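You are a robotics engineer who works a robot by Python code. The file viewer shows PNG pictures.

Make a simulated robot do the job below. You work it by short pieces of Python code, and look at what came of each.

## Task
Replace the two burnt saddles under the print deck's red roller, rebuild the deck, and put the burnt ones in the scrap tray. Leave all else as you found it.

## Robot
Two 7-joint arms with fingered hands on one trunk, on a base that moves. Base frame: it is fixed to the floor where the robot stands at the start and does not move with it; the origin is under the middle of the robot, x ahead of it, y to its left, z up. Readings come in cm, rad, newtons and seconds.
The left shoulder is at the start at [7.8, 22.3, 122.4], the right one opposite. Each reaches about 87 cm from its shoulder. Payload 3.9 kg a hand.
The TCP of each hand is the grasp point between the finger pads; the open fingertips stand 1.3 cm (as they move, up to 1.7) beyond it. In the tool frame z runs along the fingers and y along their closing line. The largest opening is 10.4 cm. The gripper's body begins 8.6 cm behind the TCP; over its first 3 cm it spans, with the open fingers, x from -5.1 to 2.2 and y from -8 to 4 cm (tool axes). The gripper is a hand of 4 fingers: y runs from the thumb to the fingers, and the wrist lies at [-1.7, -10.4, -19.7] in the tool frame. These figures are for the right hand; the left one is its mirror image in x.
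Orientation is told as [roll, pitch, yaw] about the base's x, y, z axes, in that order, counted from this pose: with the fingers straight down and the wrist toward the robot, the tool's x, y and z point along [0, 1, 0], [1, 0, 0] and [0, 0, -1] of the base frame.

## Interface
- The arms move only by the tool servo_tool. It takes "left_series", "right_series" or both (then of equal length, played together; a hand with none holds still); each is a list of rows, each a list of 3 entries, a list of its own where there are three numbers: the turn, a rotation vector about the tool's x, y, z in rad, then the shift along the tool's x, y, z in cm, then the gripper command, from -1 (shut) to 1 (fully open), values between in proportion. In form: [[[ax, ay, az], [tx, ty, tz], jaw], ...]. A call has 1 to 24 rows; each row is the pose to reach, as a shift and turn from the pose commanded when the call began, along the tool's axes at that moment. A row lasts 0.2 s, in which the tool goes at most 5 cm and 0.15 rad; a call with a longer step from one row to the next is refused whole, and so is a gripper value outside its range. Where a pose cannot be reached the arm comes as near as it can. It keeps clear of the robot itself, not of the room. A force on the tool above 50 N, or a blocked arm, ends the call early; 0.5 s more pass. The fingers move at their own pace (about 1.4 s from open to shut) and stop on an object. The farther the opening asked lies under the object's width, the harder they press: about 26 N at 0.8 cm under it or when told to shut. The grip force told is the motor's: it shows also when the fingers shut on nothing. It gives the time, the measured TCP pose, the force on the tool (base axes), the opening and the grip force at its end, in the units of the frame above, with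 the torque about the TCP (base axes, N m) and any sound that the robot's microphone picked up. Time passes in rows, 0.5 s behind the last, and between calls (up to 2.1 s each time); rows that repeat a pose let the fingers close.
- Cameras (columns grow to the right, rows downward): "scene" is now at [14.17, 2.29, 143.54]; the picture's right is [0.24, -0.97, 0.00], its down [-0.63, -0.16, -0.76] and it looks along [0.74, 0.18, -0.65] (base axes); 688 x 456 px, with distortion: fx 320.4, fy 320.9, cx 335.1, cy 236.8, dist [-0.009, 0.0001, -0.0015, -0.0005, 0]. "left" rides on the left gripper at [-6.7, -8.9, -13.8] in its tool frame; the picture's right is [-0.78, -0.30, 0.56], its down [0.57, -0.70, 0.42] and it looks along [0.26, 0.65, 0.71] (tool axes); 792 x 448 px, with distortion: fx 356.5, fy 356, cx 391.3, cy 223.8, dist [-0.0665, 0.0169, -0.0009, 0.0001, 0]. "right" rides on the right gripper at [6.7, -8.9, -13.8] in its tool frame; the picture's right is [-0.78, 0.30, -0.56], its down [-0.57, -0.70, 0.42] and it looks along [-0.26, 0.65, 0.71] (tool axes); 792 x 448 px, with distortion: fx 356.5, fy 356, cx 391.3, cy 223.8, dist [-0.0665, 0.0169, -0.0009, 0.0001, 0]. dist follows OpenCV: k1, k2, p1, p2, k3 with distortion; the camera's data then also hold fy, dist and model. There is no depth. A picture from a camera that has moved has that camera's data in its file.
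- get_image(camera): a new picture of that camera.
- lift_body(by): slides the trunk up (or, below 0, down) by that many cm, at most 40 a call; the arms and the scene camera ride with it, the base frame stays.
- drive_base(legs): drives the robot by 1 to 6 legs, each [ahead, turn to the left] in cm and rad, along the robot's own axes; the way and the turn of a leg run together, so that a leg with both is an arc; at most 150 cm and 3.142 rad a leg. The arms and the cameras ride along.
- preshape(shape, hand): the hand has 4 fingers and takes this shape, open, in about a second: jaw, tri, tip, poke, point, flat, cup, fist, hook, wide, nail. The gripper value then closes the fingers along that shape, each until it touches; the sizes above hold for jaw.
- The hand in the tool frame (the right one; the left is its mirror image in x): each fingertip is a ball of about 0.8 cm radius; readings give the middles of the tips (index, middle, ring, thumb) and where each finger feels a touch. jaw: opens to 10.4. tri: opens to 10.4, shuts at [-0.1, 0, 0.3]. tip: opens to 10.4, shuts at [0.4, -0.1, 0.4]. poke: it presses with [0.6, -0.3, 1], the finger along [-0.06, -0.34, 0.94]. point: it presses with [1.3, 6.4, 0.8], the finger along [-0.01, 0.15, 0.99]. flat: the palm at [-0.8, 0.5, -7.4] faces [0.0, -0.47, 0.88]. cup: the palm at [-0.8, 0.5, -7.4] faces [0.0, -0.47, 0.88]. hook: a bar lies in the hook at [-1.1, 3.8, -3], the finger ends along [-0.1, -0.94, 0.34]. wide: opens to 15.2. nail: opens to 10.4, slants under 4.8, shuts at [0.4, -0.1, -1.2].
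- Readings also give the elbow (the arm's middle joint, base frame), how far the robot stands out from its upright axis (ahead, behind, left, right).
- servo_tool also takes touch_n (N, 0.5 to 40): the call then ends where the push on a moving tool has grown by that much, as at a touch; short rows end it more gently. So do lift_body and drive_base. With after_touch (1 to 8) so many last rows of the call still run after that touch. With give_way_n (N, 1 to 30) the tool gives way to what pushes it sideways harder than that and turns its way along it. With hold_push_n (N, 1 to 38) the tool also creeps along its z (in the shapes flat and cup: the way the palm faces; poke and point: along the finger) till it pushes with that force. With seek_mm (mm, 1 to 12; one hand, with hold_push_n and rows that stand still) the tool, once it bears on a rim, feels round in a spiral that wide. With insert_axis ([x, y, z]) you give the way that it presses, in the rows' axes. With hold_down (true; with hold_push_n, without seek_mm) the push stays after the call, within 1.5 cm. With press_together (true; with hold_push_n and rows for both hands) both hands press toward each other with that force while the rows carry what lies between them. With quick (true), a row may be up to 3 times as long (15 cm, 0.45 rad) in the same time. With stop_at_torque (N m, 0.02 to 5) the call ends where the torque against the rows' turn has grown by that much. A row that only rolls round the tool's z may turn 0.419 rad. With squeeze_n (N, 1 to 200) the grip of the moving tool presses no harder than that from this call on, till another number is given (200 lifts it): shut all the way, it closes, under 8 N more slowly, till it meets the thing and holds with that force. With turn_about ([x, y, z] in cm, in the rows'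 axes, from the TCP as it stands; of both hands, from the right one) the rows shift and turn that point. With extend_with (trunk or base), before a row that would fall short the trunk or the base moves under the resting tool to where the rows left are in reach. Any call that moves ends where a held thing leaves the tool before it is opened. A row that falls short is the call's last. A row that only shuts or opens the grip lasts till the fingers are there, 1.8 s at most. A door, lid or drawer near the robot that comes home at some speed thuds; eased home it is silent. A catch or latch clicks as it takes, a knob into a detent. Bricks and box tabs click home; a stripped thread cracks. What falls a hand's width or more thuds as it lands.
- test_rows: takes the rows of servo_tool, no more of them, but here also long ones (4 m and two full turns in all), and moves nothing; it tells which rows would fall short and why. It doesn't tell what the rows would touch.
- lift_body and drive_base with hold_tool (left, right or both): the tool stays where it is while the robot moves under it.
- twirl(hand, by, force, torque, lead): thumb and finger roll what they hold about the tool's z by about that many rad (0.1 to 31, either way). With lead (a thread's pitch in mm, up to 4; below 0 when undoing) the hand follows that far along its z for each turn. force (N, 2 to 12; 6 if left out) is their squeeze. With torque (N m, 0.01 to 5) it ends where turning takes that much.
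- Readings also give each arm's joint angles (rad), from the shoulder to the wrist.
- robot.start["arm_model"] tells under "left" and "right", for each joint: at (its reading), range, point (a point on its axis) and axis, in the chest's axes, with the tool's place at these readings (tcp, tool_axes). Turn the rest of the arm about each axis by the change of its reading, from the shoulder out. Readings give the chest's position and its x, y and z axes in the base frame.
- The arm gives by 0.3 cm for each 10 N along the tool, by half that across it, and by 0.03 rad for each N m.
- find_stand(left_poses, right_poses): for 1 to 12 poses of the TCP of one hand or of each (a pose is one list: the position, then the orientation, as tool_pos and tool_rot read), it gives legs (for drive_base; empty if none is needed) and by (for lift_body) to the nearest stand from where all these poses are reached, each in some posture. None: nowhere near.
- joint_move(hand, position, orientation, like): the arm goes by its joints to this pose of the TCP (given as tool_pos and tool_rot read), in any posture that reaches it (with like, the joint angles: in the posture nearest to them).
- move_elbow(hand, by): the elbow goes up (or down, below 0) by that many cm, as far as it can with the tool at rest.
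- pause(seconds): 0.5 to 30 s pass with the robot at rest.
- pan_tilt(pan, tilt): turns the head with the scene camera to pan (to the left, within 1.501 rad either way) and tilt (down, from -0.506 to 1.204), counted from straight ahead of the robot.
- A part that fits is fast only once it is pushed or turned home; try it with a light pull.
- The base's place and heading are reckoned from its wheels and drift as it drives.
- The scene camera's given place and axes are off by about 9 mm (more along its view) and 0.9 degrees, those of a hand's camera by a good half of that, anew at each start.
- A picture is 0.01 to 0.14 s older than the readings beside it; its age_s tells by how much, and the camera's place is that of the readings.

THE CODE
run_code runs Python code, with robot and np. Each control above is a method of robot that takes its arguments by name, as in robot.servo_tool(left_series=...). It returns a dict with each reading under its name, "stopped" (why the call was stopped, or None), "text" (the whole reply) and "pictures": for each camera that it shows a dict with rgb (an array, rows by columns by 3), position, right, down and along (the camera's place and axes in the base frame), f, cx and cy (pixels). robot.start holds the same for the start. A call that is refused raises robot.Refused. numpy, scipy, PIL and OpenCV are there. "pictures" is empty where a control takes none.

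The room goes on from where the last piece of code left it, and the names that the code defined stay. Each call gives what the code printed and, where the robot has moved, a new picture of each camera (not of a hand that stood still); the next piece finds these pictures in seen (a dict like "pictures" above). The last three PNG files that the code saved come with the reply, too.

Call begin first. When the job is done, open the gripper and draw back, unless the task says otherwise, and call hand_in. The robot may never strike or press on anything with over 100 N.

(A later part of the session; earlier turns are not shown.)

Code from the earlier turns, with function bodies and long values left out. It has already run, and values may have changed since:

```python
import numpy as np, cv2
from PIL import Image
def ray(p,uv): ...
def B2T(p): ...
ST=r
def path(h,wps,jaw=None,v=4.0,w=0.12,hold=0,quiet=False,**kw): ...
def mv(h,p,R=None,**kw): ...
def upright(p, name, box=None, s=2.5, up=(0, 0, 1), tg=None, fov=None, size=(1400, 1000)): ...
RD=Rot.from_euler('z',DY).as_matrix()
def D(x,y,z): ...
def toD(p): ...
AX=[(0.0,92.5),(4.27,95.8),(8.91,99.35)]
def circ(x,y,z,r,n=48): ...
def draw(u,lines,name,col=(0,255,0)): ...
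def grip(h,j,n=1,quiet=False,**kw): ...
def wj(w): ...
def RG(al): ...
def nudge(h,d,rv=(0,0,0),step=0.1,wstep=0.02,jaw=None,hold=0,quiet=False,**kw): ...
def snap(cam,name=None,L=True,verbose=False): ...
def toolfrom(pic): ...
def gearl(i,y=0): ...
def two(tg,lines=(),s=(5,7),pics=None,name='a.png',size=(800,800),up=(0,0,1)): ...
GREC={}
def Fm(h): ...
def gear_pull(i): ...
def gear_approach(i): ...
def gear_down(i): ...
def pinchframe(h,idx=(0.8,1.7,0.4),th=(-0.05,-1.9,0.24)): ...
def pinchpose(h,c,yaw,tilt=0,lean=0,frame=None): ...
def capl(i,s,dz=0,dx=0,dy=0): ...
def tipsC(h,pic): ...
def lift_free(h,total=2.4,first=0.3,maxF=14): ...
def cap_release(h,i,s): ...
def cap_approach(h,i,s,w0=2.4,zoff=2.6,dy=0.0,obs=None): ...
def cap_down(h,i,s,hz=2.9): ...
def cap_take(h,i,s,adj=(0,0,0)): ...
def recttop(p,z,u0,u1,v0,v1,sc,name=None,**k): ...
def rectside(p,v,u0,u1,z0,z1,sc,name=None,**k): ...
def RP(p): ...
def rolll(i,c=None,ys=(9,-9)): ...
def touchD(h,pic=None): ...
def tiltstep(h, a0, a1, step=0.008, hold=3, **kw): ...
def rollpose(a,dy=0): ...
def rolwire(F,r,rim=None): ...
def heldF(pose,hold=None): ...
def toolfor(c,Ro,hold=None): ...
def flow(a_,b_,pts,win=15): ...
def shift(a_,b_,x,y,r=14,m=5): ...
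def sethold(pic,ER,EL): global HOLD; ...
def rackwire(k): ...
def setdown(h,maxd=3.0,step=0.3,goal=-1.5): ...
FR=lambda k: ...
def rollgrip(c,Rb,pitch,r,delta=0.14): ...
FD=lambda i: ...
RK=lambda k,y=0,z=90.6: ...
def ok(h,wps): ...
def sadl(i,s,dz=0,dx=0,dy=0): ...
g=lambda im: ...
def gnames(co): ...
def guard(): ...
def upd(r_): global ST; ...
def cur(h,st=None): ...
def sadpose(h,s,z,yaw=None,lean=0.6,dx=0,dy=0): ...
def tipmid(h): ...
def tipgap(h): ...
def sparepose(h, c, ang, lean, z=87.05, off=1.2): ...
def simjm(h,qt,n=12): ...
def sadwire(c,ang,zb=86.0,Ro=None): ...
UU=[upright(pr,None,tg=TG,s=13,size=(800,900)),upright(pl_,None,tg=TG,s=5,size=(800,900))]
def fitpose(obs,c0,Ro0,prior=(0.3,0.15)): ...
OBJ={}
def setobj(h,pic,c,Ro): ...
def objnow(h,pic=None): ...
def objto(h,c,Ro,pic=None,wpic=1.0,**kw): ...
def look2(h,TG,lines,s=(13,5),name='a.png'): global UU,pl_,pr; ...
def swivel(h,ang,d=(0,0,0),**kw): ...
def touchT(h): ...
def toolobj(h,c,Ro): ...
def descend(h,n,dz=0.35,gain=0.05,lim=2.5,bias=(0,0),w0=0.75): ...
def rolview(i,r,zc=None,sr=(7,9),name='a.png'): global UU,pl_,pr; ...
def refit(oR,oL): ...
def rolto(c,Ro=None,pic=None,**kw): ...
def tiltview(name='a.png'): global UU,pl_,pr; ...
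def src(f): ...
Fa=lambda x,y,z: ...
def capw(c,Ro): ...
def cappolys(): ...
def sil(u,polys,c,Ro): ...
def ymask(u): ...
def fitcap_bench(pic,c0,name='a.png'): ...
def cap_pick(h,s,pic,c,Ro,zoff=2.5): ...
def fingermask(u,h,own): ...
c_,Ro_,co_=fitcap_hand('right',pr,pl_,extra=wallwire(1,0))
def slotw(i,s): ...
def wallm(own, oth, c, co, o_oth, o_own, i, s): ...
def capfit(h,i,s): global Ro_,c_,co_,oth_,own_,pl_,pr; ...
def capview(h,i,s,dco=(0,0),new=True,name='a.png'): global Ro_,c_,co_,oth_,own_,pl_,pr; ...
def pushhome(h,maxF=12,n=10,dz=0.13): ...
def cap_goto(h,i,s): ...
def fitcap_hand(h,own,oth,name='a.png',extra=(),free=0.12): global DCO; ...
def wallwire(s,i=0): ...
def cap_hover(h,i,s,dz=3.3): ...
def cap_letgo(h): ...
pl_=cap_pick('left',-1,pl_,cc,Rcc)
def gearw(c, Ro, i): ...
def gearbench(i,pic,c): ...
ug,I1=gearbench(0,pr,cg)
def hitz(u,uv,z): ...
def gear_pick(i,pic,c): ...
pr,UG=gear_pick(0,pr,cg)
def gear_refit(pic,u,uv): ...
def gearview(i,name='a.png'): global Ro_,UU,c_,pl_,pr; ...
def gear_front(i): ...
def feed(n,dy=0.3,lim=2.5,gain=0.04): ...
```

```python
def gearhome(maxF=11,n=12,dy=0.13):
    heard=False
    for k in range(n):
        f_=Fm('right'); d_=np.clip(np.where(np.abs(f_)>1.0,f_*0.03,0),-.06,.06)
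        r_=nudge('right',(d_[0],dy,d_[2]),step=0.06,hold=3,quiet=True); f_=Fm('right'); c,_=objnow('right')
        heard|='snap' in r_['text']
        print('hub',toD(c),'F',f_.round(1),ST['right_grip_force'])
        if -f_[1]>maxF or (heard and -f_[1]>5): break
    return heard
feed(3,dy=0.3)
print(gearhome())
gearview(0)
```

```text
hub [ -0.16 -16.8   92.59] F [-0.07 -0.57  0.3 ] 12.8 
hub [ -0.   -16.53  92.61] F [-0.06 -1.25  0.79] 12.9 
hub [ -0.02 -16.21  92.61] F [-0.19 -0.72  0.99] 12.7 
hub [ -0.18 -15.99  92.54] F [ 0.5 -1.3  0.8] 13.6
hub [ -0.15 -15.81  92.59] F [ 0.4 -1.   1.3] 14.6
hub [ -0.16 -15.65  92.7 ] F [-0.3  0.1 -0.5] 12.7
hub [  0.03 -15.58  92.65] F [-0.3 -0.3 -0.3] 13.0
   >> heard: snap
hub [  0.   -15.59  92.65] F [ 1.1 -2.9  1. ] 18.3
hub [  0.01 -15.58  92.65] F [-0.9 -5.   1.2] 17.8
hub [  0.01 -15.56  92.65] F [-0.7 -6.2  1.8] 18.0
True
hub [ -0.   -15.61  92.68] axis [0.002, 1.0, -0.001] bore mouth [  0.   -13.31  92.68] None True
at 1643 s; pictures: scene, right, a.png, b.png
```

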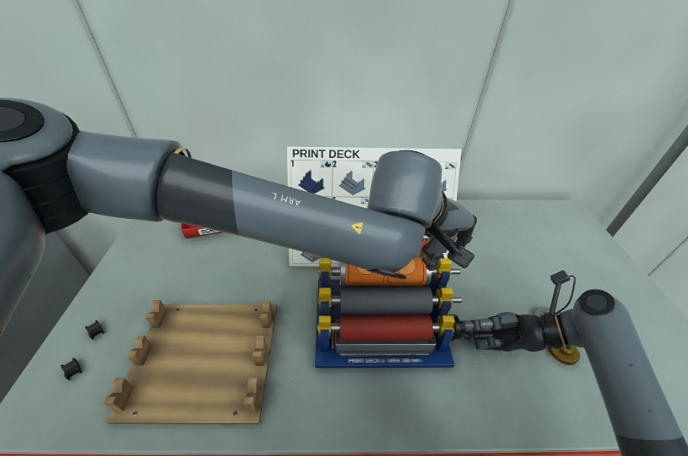

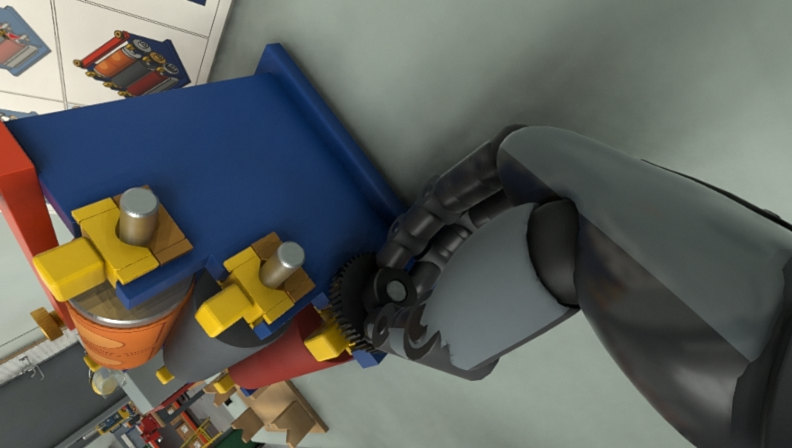

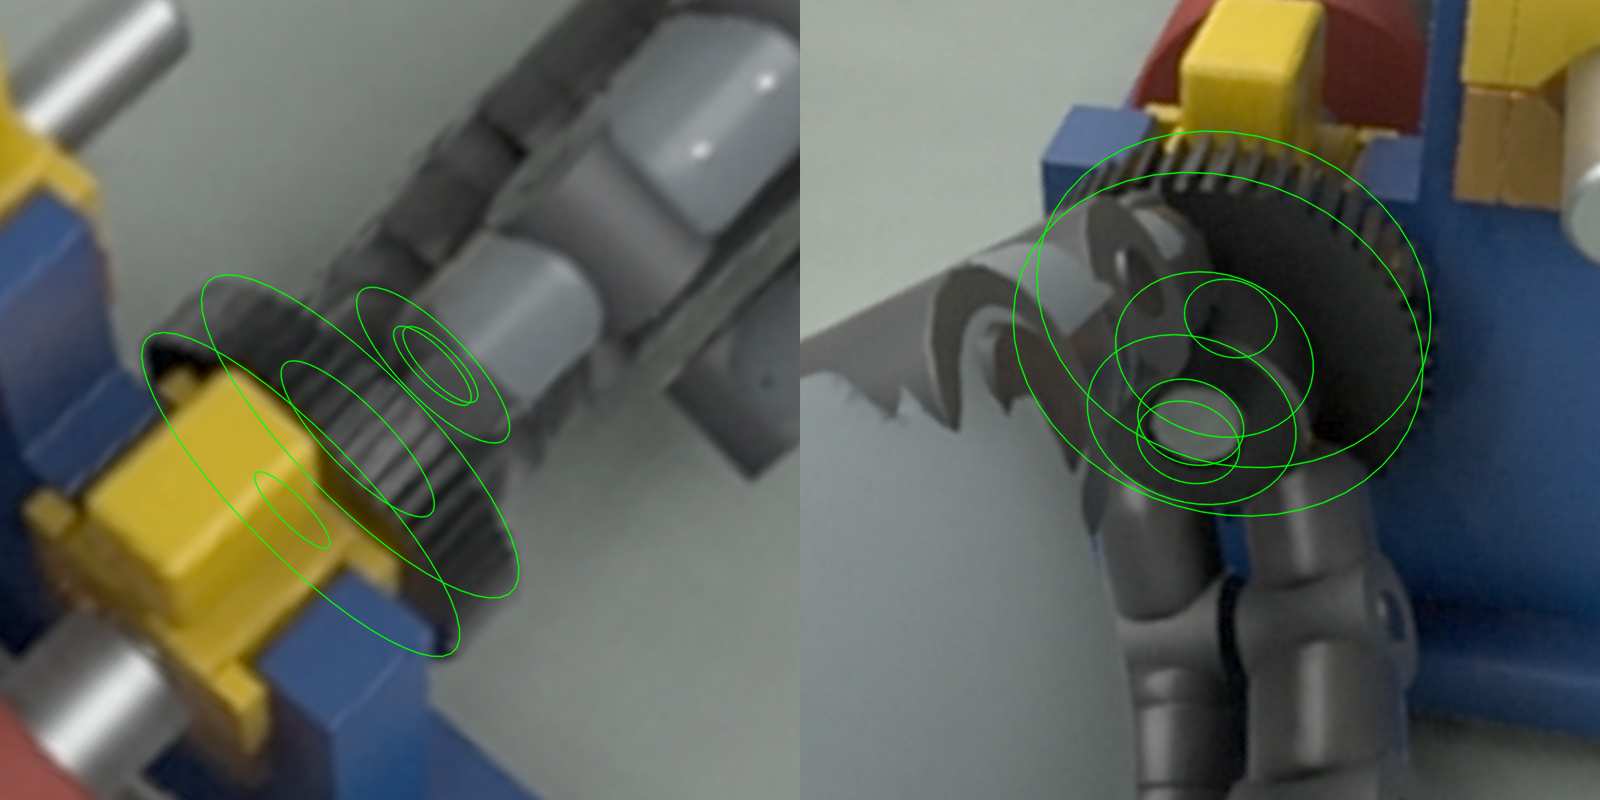

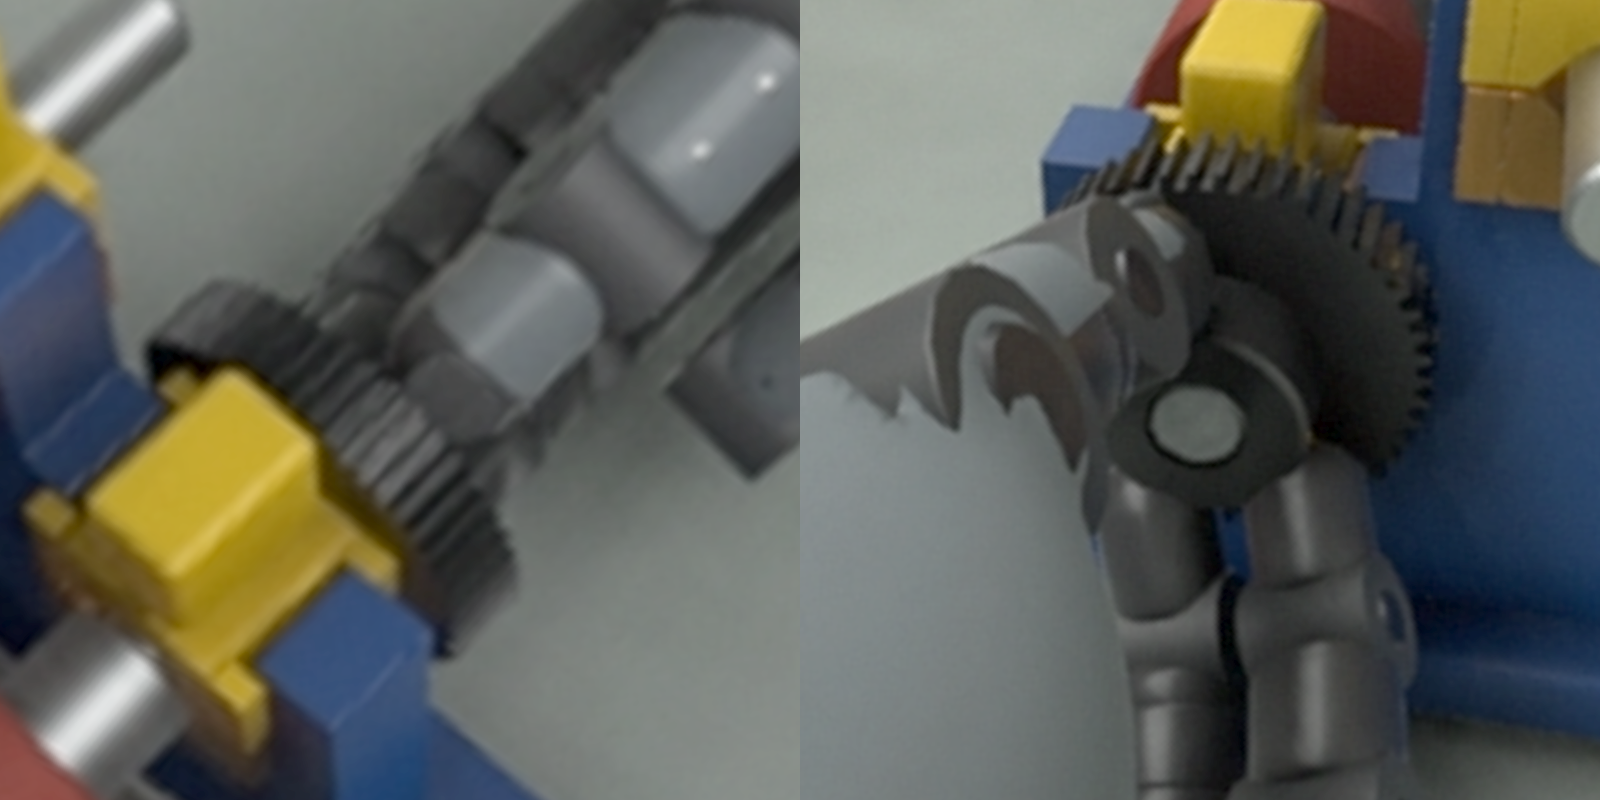

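```python
def gear_letgo(w=3.2):
    f_=Fm('right'); nudge('right',(f_[0]*0.03,f_[1]*0.05,f_[2]*0.03),step=0.08,hold=3,quiet=True)
    for k in range(5):
        f_=Fm('right'); print('pull',f_.round(1),toD(objnow('right')[0]))
        if f_[1]>1.5: break
        nudge('right',(0,-0.08,0),step=0.04,hold=3,quiet=True)
    nudge('right',(0,0.18,0),step=0.06,hold=3)
    grip('right',wj(w),n=3,quiet=True); nudge('right',(0,-3.5,0),step=0.35,touch_n=3,hold=1)
def gear_goto(i):
    global ug
    pG,RGp=GREC[i]; p0_,_=cur('right')
    W=[(np.r_[p0_[:2]+[0,-4],max(p0_[2]+3,99)],None),(pG+[0,3,13],RGp),(pG+[0,0,5],RGp)]
    assert ok('right',W+[(pG,RGp)]); path('right',W,v=2.2,w=0.09,hold=2,jaw=wj(3.6)); print(ST['right_joint angles'],B2T(ST['right_elbow']))
    pic=snap('right'); ug,I1=gearbench(i,pic,np.r_[pG[:2],88.3]); Image.fromarray(I1).save('b.png'); return pic
gear_letgo(3.2)
pr=snap('right','g0_back'); pl_=snap('left'); two(D(1.5,-14.5,93.5),gearl(0),s=(6,4))
pr=gear_goto(1)
```

```text
pull [-0.8 -3.5 -1.5] [  0.01 -15.58  92.67]
pull [-0.4 -1.7 -2.5] [  0.01 -15.6   92.69]
pull [-1.1 -0.4 -0.9] [  0.02 -15.61  92.68]
pull [-0.6 -0.  -0.3] [  0.02 -15.62  92.68]
pull [-0.7  1.7 -2.4] [ -0.06 -15.73  92.65]
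[right t=1650.6] T=[ 70.31 -26.38  92.51] D=[  0.04 -15.82  92.51] rpy=[1.554, 1.193, -0.007] F=[-0.6 -0.9 -0.2] Fm=[-1.04 -1.01 -0.52] M=[-0.03  0.01  0.02] w=1.54 gf=18.2 stop=None
[right t=1654.7] T=[ 70.34 -29.8   92.61] D=[  0.05 -19.24  92.61] rpy=[1.557, 1.193, -0.002] F=[ 0.4 -0.3  0.2] M=[ 0.01 -0.01  0.  ] w=3.19 gf=0.1 stop=None
[right t=1660.9] T=[ 67.92 -48.97  93.29] D=[ -2.53 -38.39  93.29] rpy=[0.002, 0.007, -1.2] F=[-0.3 -0.2  0. ] Fm=[ 0.47 -0.36  0.  ] M=[-0.03  0.02  0.01] w=3.51 gf=0.1 stop=None
[-0.143, 1.121, -0.234, 2.004, 0.368, -1.513, 1.712] [ 28.95 -48.06 115.21]
at 1661 s; pictures: scene, right, a.png, b.png
```

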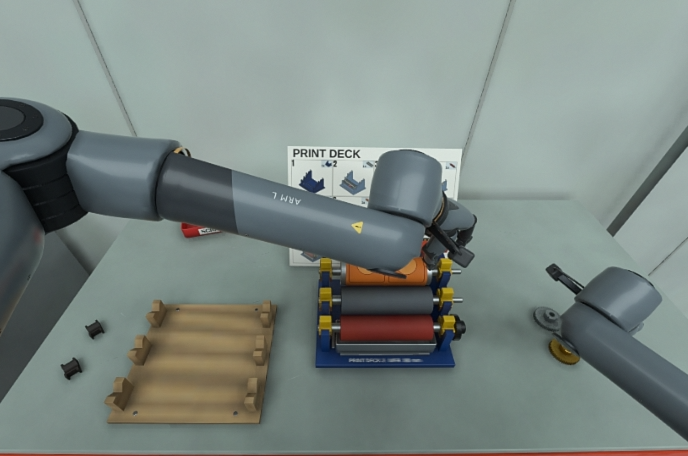

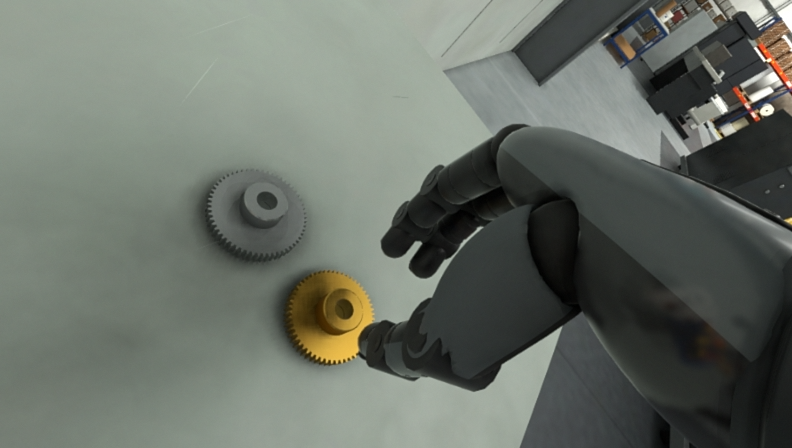

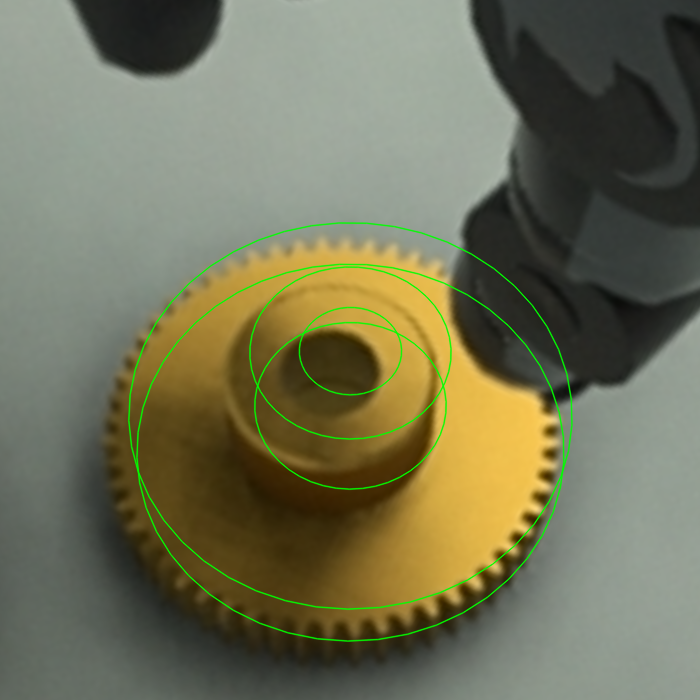

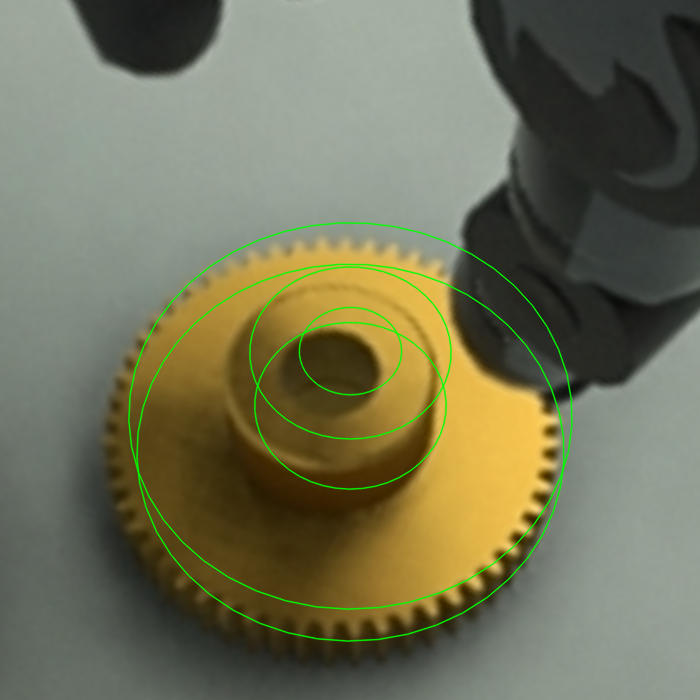

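```python
cg=hitz(ug,(331,372),88.3); print(cg)
pr,UG=gear_pick(1,pr,cg)
```

```text
[ 68.34 -48.75  88.3 ]
e [ 0.29  0.19 -5.06] [-0.01 -0.   -0.  ]
[right t=1666.4] T=[ 68.45 -48.9   88.48] D=[ -2.   -38.33  88.48] rpy=[-0.002, -0.002, -1.201] F=[-0.7  0.   0. ] Fm=[-0.29 -0.49 -0.1 ] M=[0. 0. 0.] w=3.51 gf=0.1 stop=None
err [-0.16  0.01  0.03] None
[right t=1670.9] T=[ 68.12 -48.83  88.35] D=[ -2.34 -38.25  88.35] rpy=[0.0, -0.002, -1.201] F=[-0.1 -0.5 -0.5] Fm=[-0.26  0.27  0.05] M=[-0.02  0.01 -0.02] w=1.63 gf=14.9 stop=None
   tips [[0.81, 1.77, 0.5], [-1.12, 1.41, 0.31], [-2.9, -0.52, -6.39], [-0.02, -1.79, 0.32]]
[[0.67, 1.25, 0.42], [-0.72, 0.98, 0.4], None, [-0.03, -1.17, 0.34]]
[right t=1673.6] T=[ 68.34 -48.86  91.34] D=[ -2.12 -38.28  91.34] rpy=[-0.002, 0.0, -1.201] F=[ 0.4  1.1 -1.8] Fm=[-0.09 -0.15 -2.36] M=[-0.05  0.04 -0.02] w=1.59 gf=17.1 stop=None
[[0.81, 1.77, 0.5], [-1.12, 1.41, 0.31], [-2.9, -0.52, -6.39], [-0.09, -1.71, 0.32]]
at 1674 s; pictures: scene, right, a.png
```

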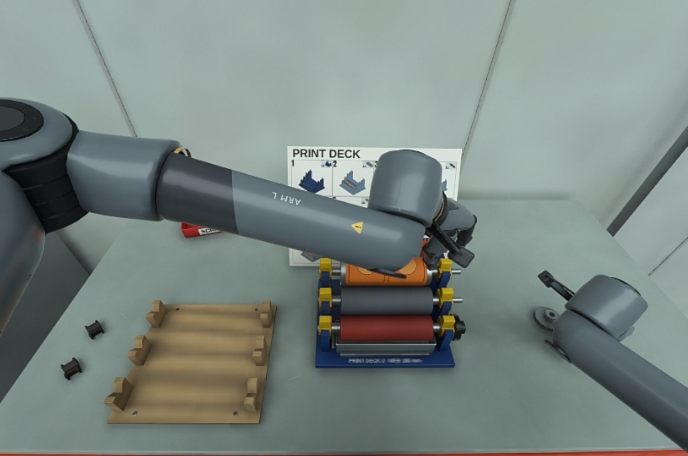

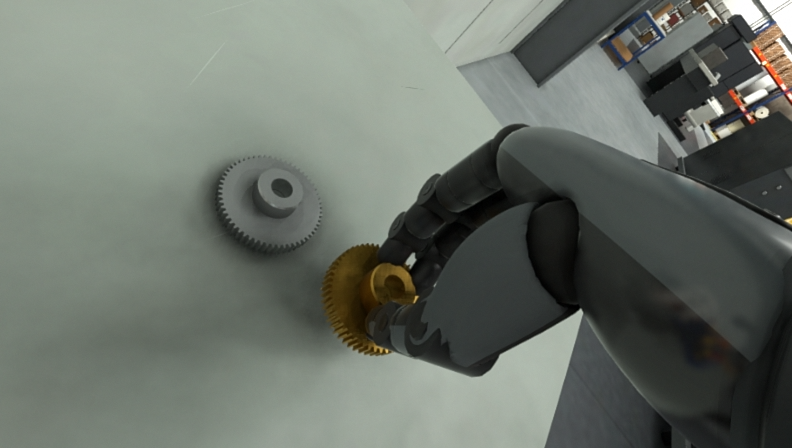

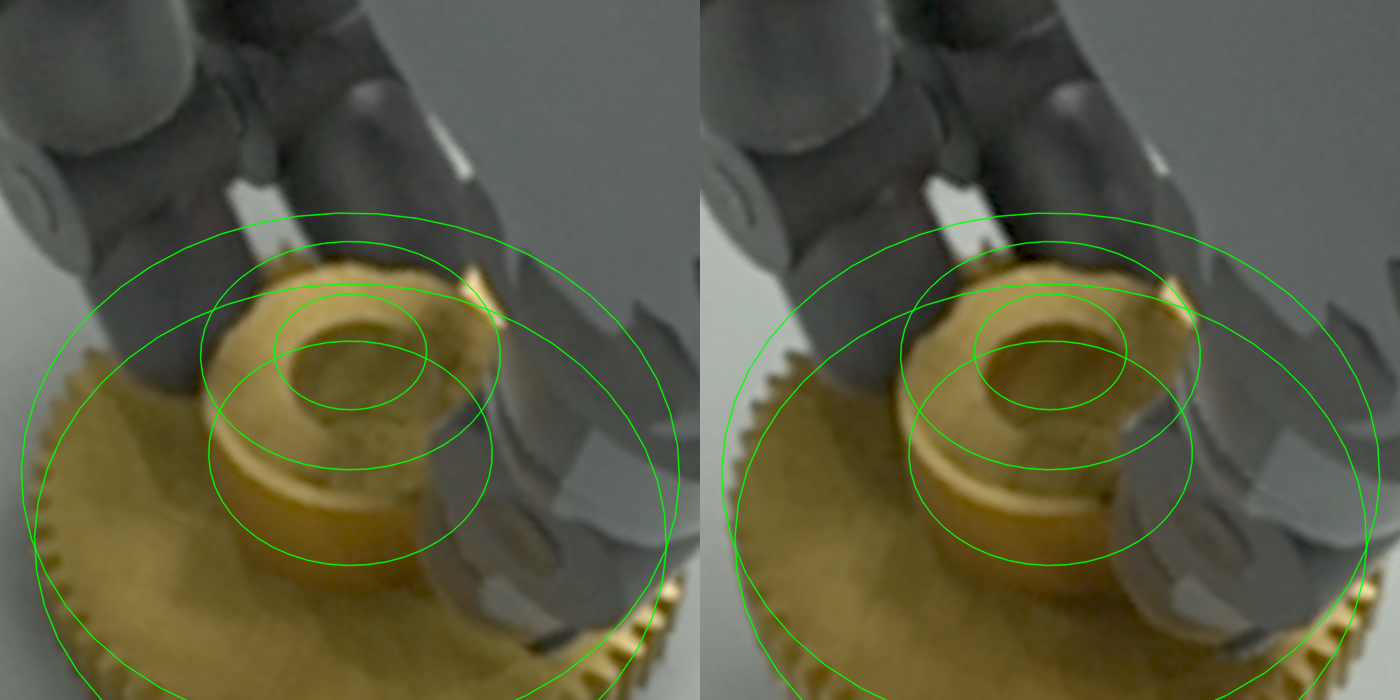

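```python
gear_refit(pr,UG[1],(355,376))
GW=np.array([0,0,-2.35])
def Fg(): return (Fm('right') if ST.get('right_mean force') else RD.T@B2T(ST['right_ft_force']))-GW
def feed(n,dy=0.3,lim=2.5,gain=0.04):
    for k in range(n):
        f_=Fg() if ST.get('right_mean force') else np.zeros(3); d_=np.clip(np.where(np.abs(f_)>0.9,f_*gain,0),-.08,.08)
        r_=nudge('right',(d_[0],dy,d_[2]),step=0.07,hold=3,touch_n=3,quiet=True); c,_=objnow('right'); f_=Fg()
        print('hub',toD(c),'F',f_.round(2),ST['right_grip_force'],'STOP' if r_['stopped'] else '')
        if r_['stopped'] or -f_[1]>lim: return False
    return True
def gearhome(maxF=9,n=12,dy=0.13):
    heard=False
    for k in range(n):
        f_=Fg(); d_=np.clip(np.where(np.abs(f_)>1.0,f_*0.03,0),-.06,.06)
        r_=nudge('right',(d_[0],dy,d_[2]),step=0.06,hold=3,quiet=True); f_=Fg(); c,_=objnow('right')
        heard|='snap' in r_['text']
        print('hub',toD(c),'F',f_.round(1),ST['right_grip_force'])
        if -f_[1]>maxF or (heard and -f_[1]>5): break
    return heard
p0_,Rc_=cur('left'); mv('left',p0_+RD@np.array([3,0,1.5]),None,v=1.5,hold=1)
gear_front(1)
```

```text
hub in tool [ 0.25 -0.06 -0.03]
[left t=1674.6] T=[ 75.68 -18.04 112.16] D=[  5.49  -7.52 112.16] rpy=[0.045, -0.1, -0.898] F=[-0.6 -0.2 -0.6] M=[ 0.01  0.02 -0.03] w=2.78 gf=0.0 stop=None
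[right t=1680.9] T=[ 74.24 -31.91  97.74] D=[  3.93 -21.38  97.74] rpy=[1.581, 1.201, 0.018] F=[-0.1  0.4 -1.8] M=[-0.05  0.02 -0.02] w=1.6 gf=16.6 stop=None
[0.14, 0.618, 0.258, 1.52, 1.552, -1.662, 1.344] [ 36.04 -39.36 106.42] [[0.81, 1.77, 0.5], [-1.15, 1.39, 0.42], [-2.9, -0.52, -6.39], [-0.09, -1.71, 0.32]]
[right t=1683.1] T=[ 74.45 -30.51  95.66] D=[  4.15 -19.99  95.66] rpy=[1.552, 1.201, -0.01] F=[ 0.2 -0.5 -2.1] Fm=[-0.14  0.17 -2.11] M=[-0.03 -0.03 -0.01] w=1.6 gf=17.1 stop=None
hub [  4.38 -20.14  95.7 ] axis [-0.001, 1.0, -0.007] bore mouth [  4.38 -17.84  95.69] True True
at 1683 s; pictures: scene, right, left, a.png, b.png
```

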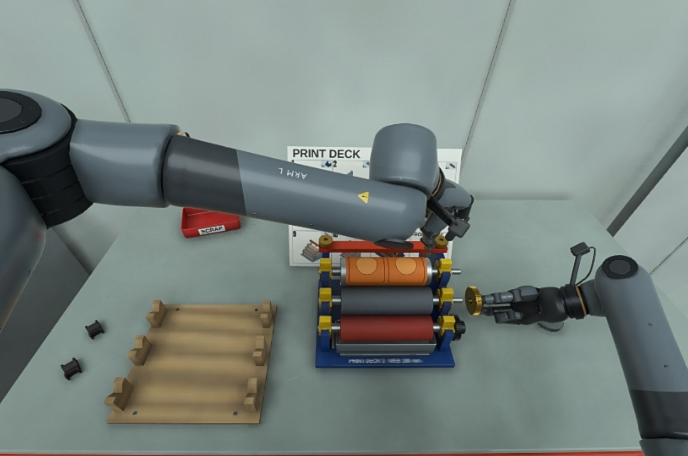

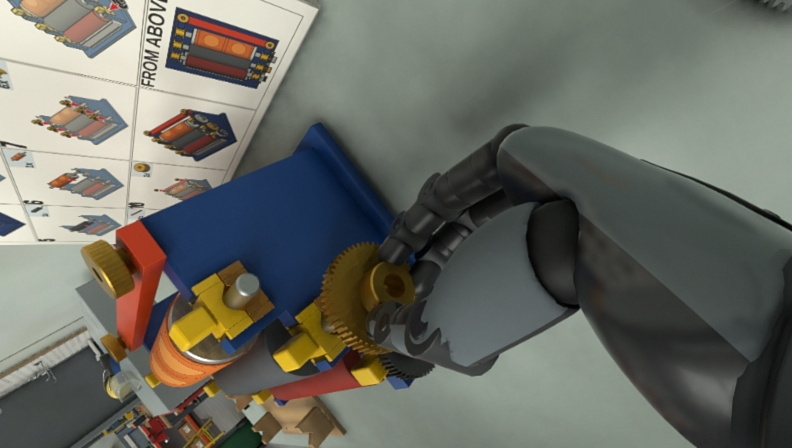

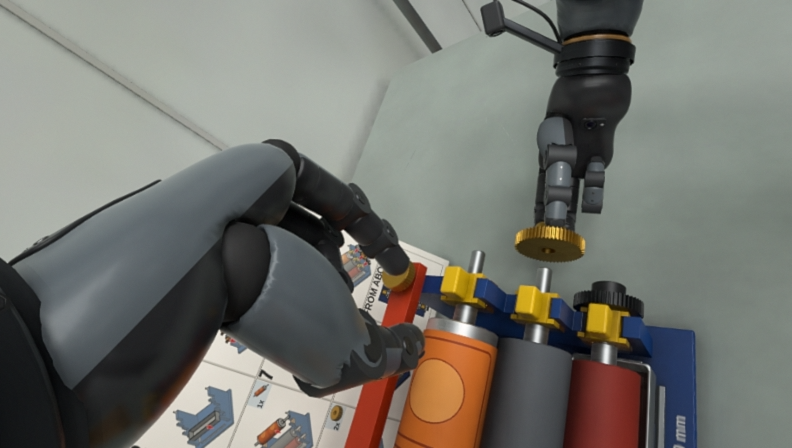

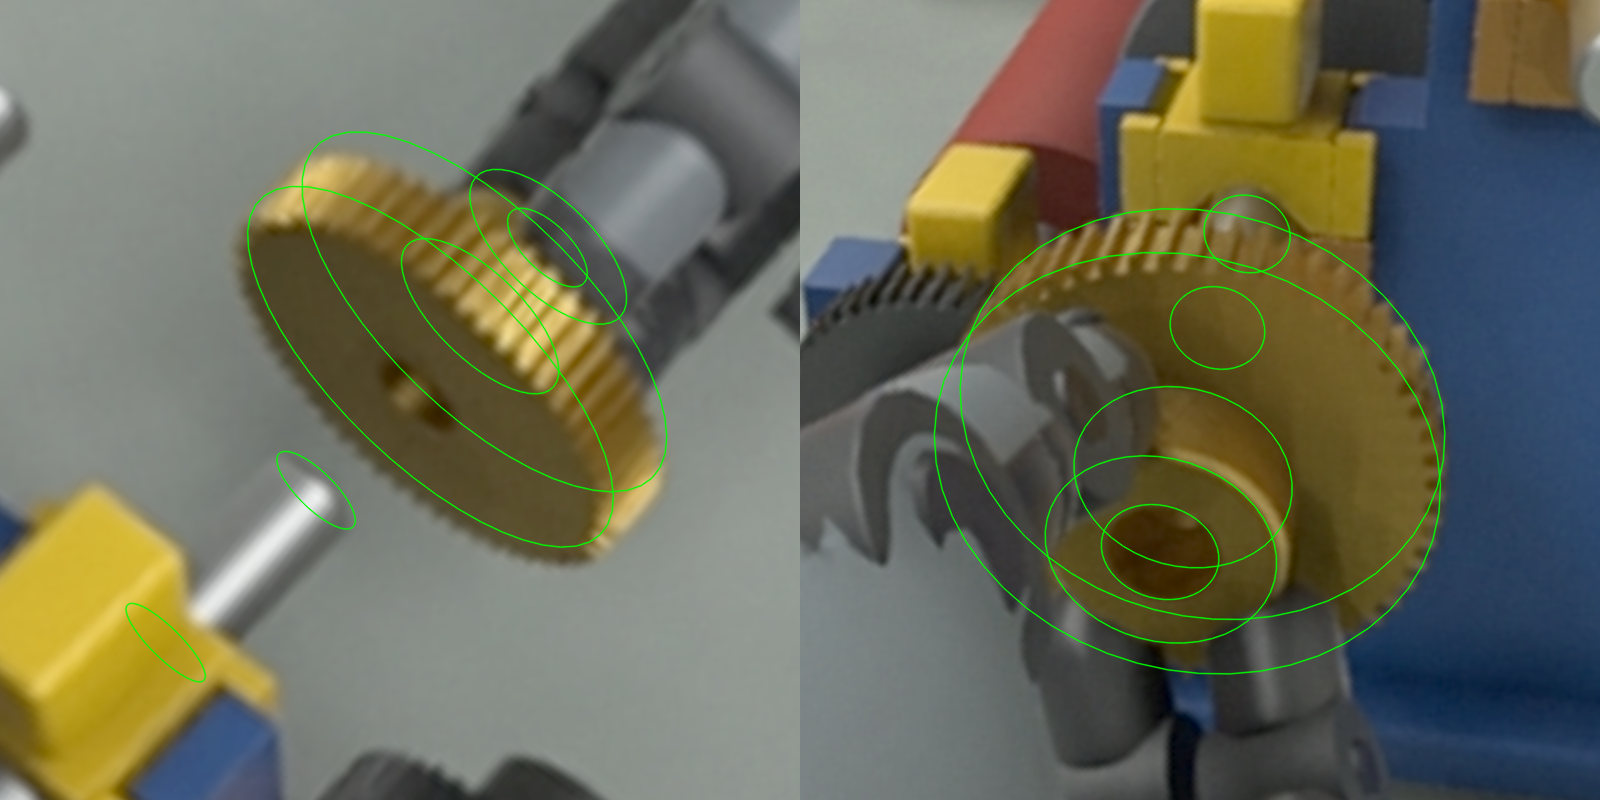

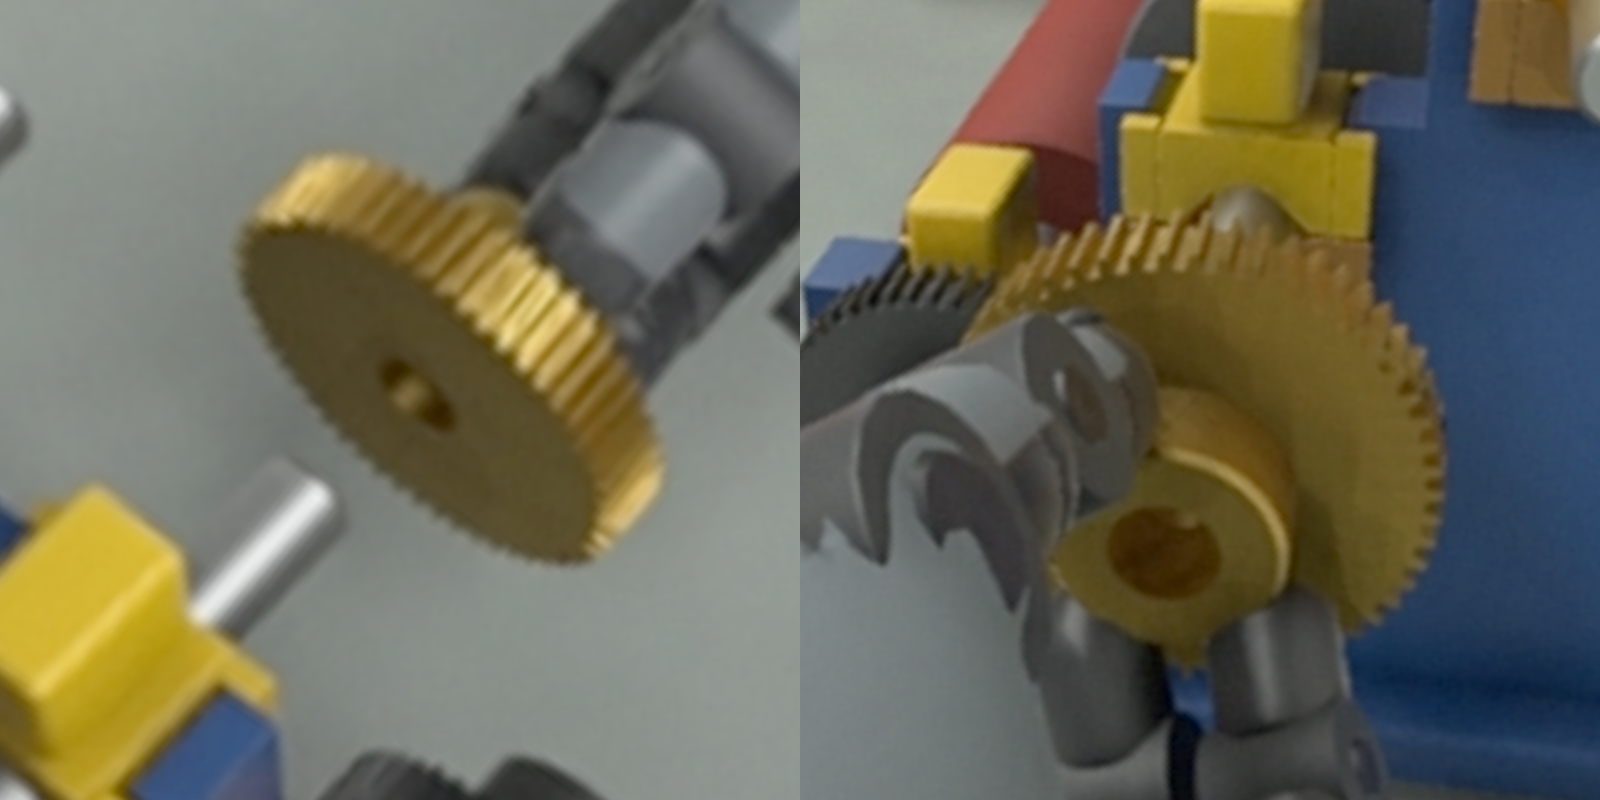

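```python
def gearsolve(o_l,o_r):
    A_=np.array([UU[0]['right'],UU[0]['down'],UU[1]['right'],UU[1]['down']]); b_=np.r_[o_l,o_r]/85
    d=np.linalg.lstsq(np.vstack([A_,np.eye(3)*0.12]),np.r_[b_,0,0,0],rcond=None)[0]
    print('d',RD.T@d,'res',(A_@d-b_).round(2),'bore',toD(c_+2.3*Ro_[:,2]+d)); return toD(c_+2.3*Ro_[:,2]+d)
b_=gearsolve((-6,25),(3,8))
nudge('right',(4.27-b_[0],1.15,95.8-b_[2]),step=0.12,hold=3,touch_n=3)
gearview(1)
```

```text
d [-0.03  0.19 -0.25] res [-0.03 -0.02 -0.03  0.01] bore [  4.35 -17.65  95.44]
[right t=1686.1] T=[ 74.35 -29.41  96.03] D=[  4.06 -18.89  96.03] rpy=[1.552, 1.201, -0.01] F=[-0.2  0.1 -1.6] Fm=[ 0.35  0.22 -2.34] M=[-0.04 -0.03  0.  ] w=1.6 gf=17.1 stop=None
hub [  4.34 -18.97  96.05] axis [-0.001, 1.0, -0.007] bore mouth [  4.34 -16.67  96.04] True True
at 1686 s; pictures: scene, right, a.png, b.png
```

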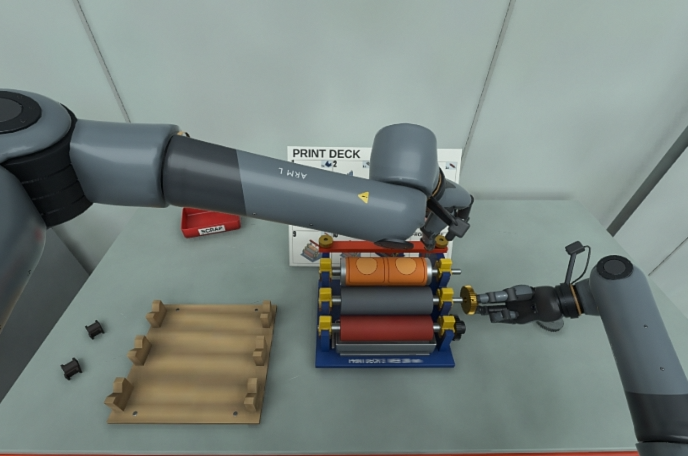

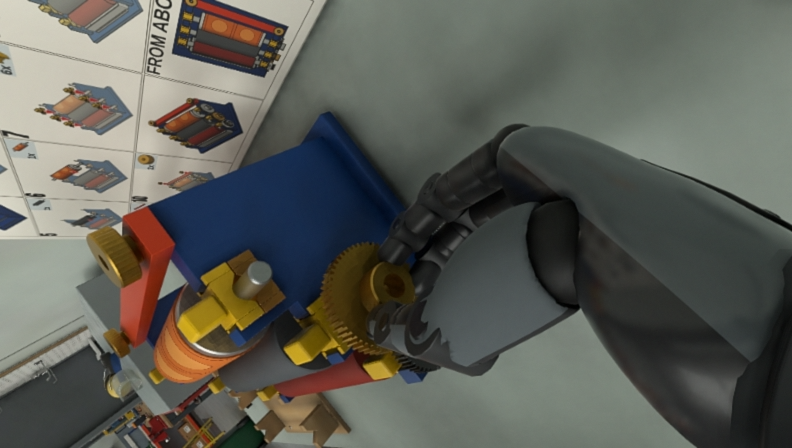

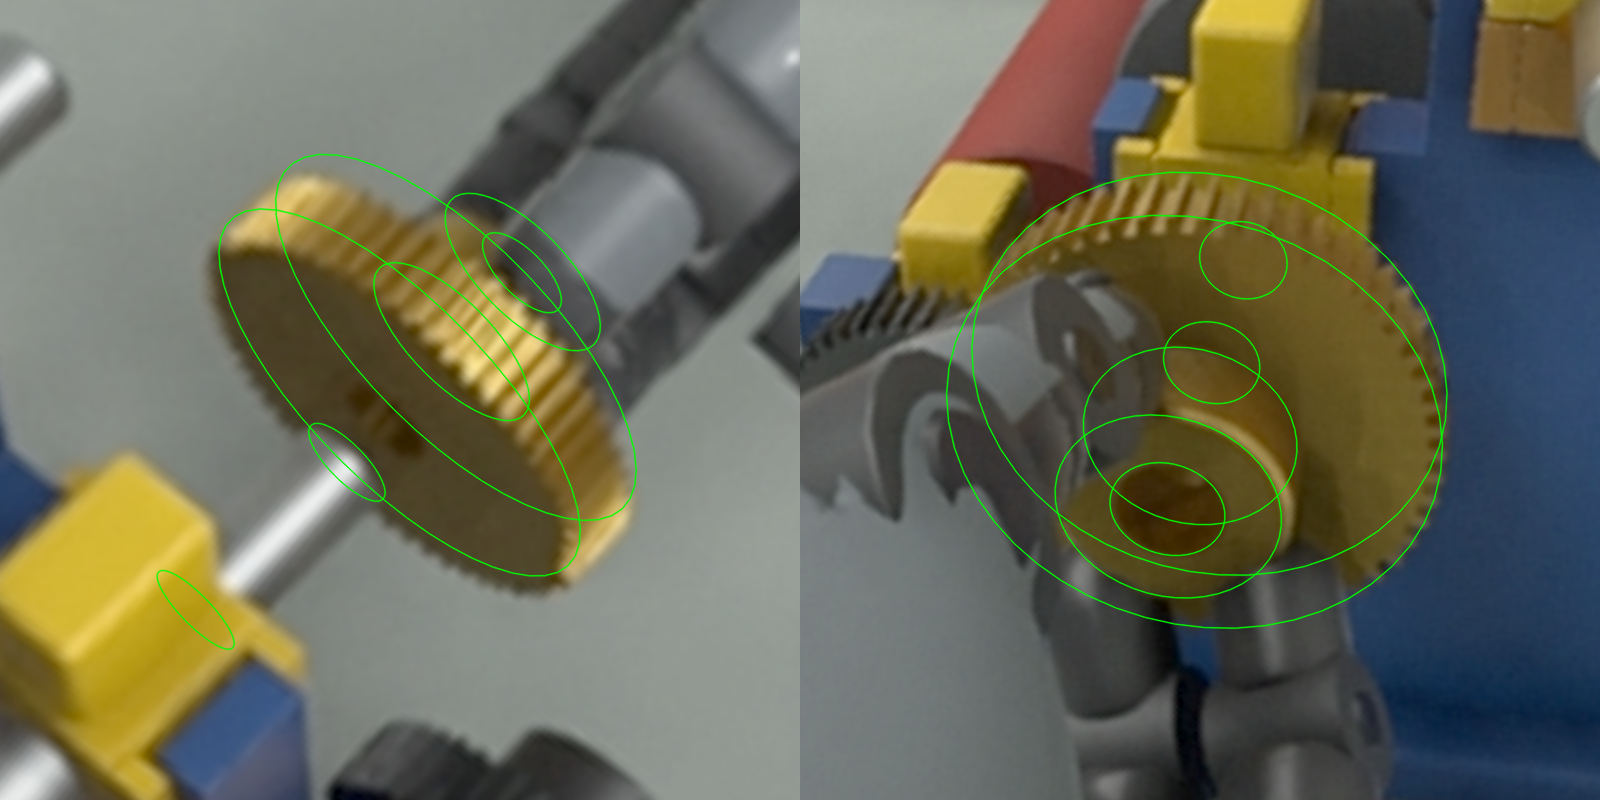

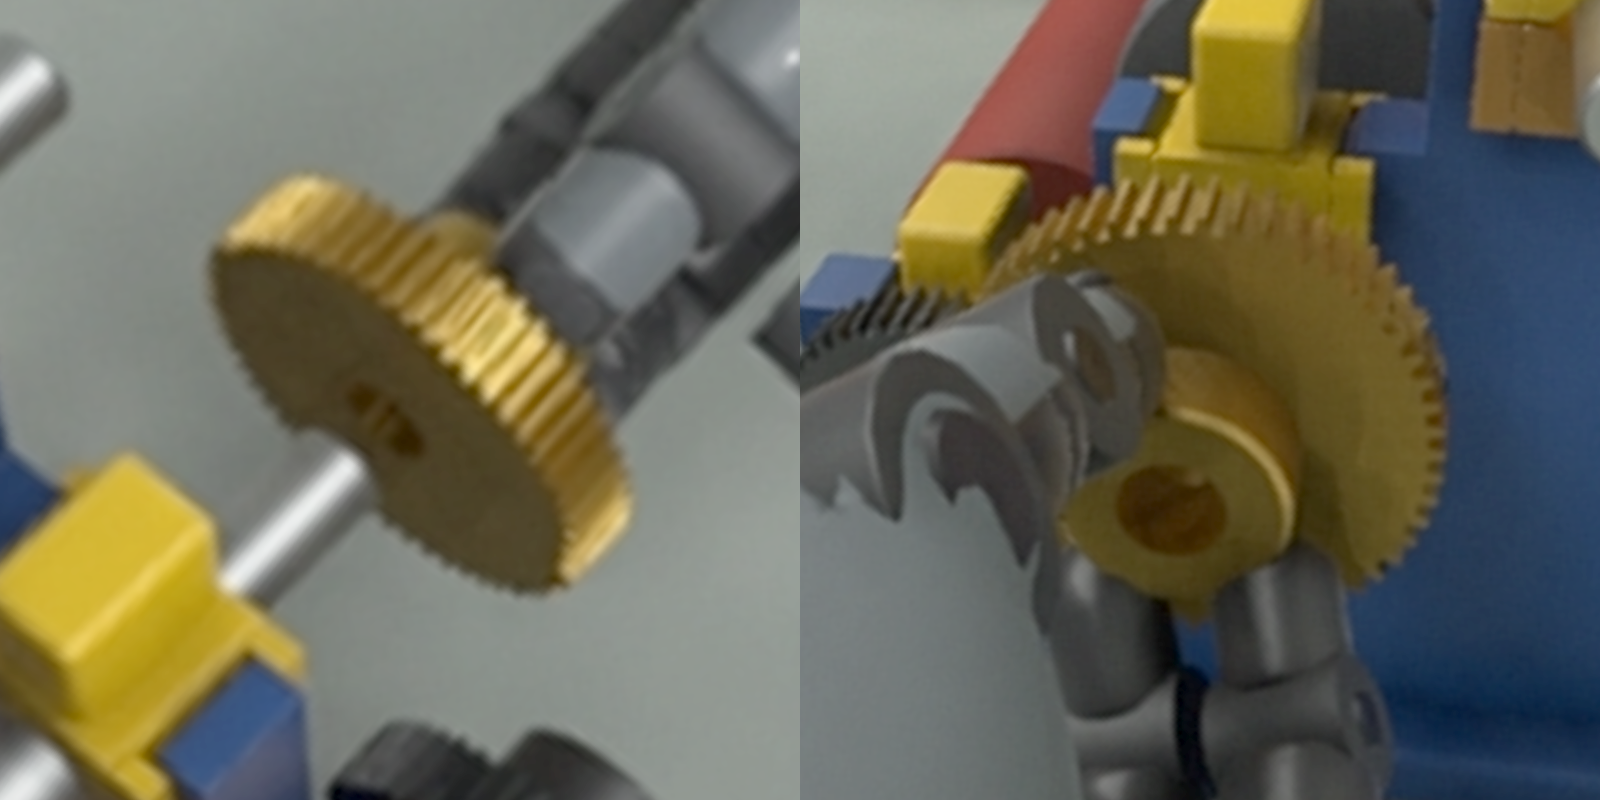

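```python
print(feed(9))
gearview(1)
```

```text
hub [  4.27 -18.62  96.  ] F [-0.06 -0.03 -0.1 ] 16.9 
hub [  4.46 -18.27  96.18] F [-0.21 -0.08  0.16] 17.1 
hub [  4.3  -17.85  96.12] F [-0.57 -0.79  0.52] 16.9 
hub [  4.36 -17.6   96.22] F [-0.06  0.01  0.27] 16.8 
hub [  4.23 -17.43  96.09] F [-0.63 -0.4  -0.4 ] 17.5 
hub [  4.39 -17.07  96.13] F [-1.   -0.41 -0.81] 17.3 
hub [  4.3  -16.84  96.21] F [-0.54 -0.44 -0.11] 17.1 
hub [  4.29 -16.54  96.18] F [ 0.4  -0.73 -0.98] 16.9 
hub [  4.3  -16.23  96.13] F [-0.36 -0.93  1.91] 17.0 
True
hub [  4.29 -16.31  95.98] axis [-0.001, 1.0, -0.006] bore mouth [  4.29 -14.01  95.97] True True
at 1702 s; pictures: scene, right, a.png, b.png
```

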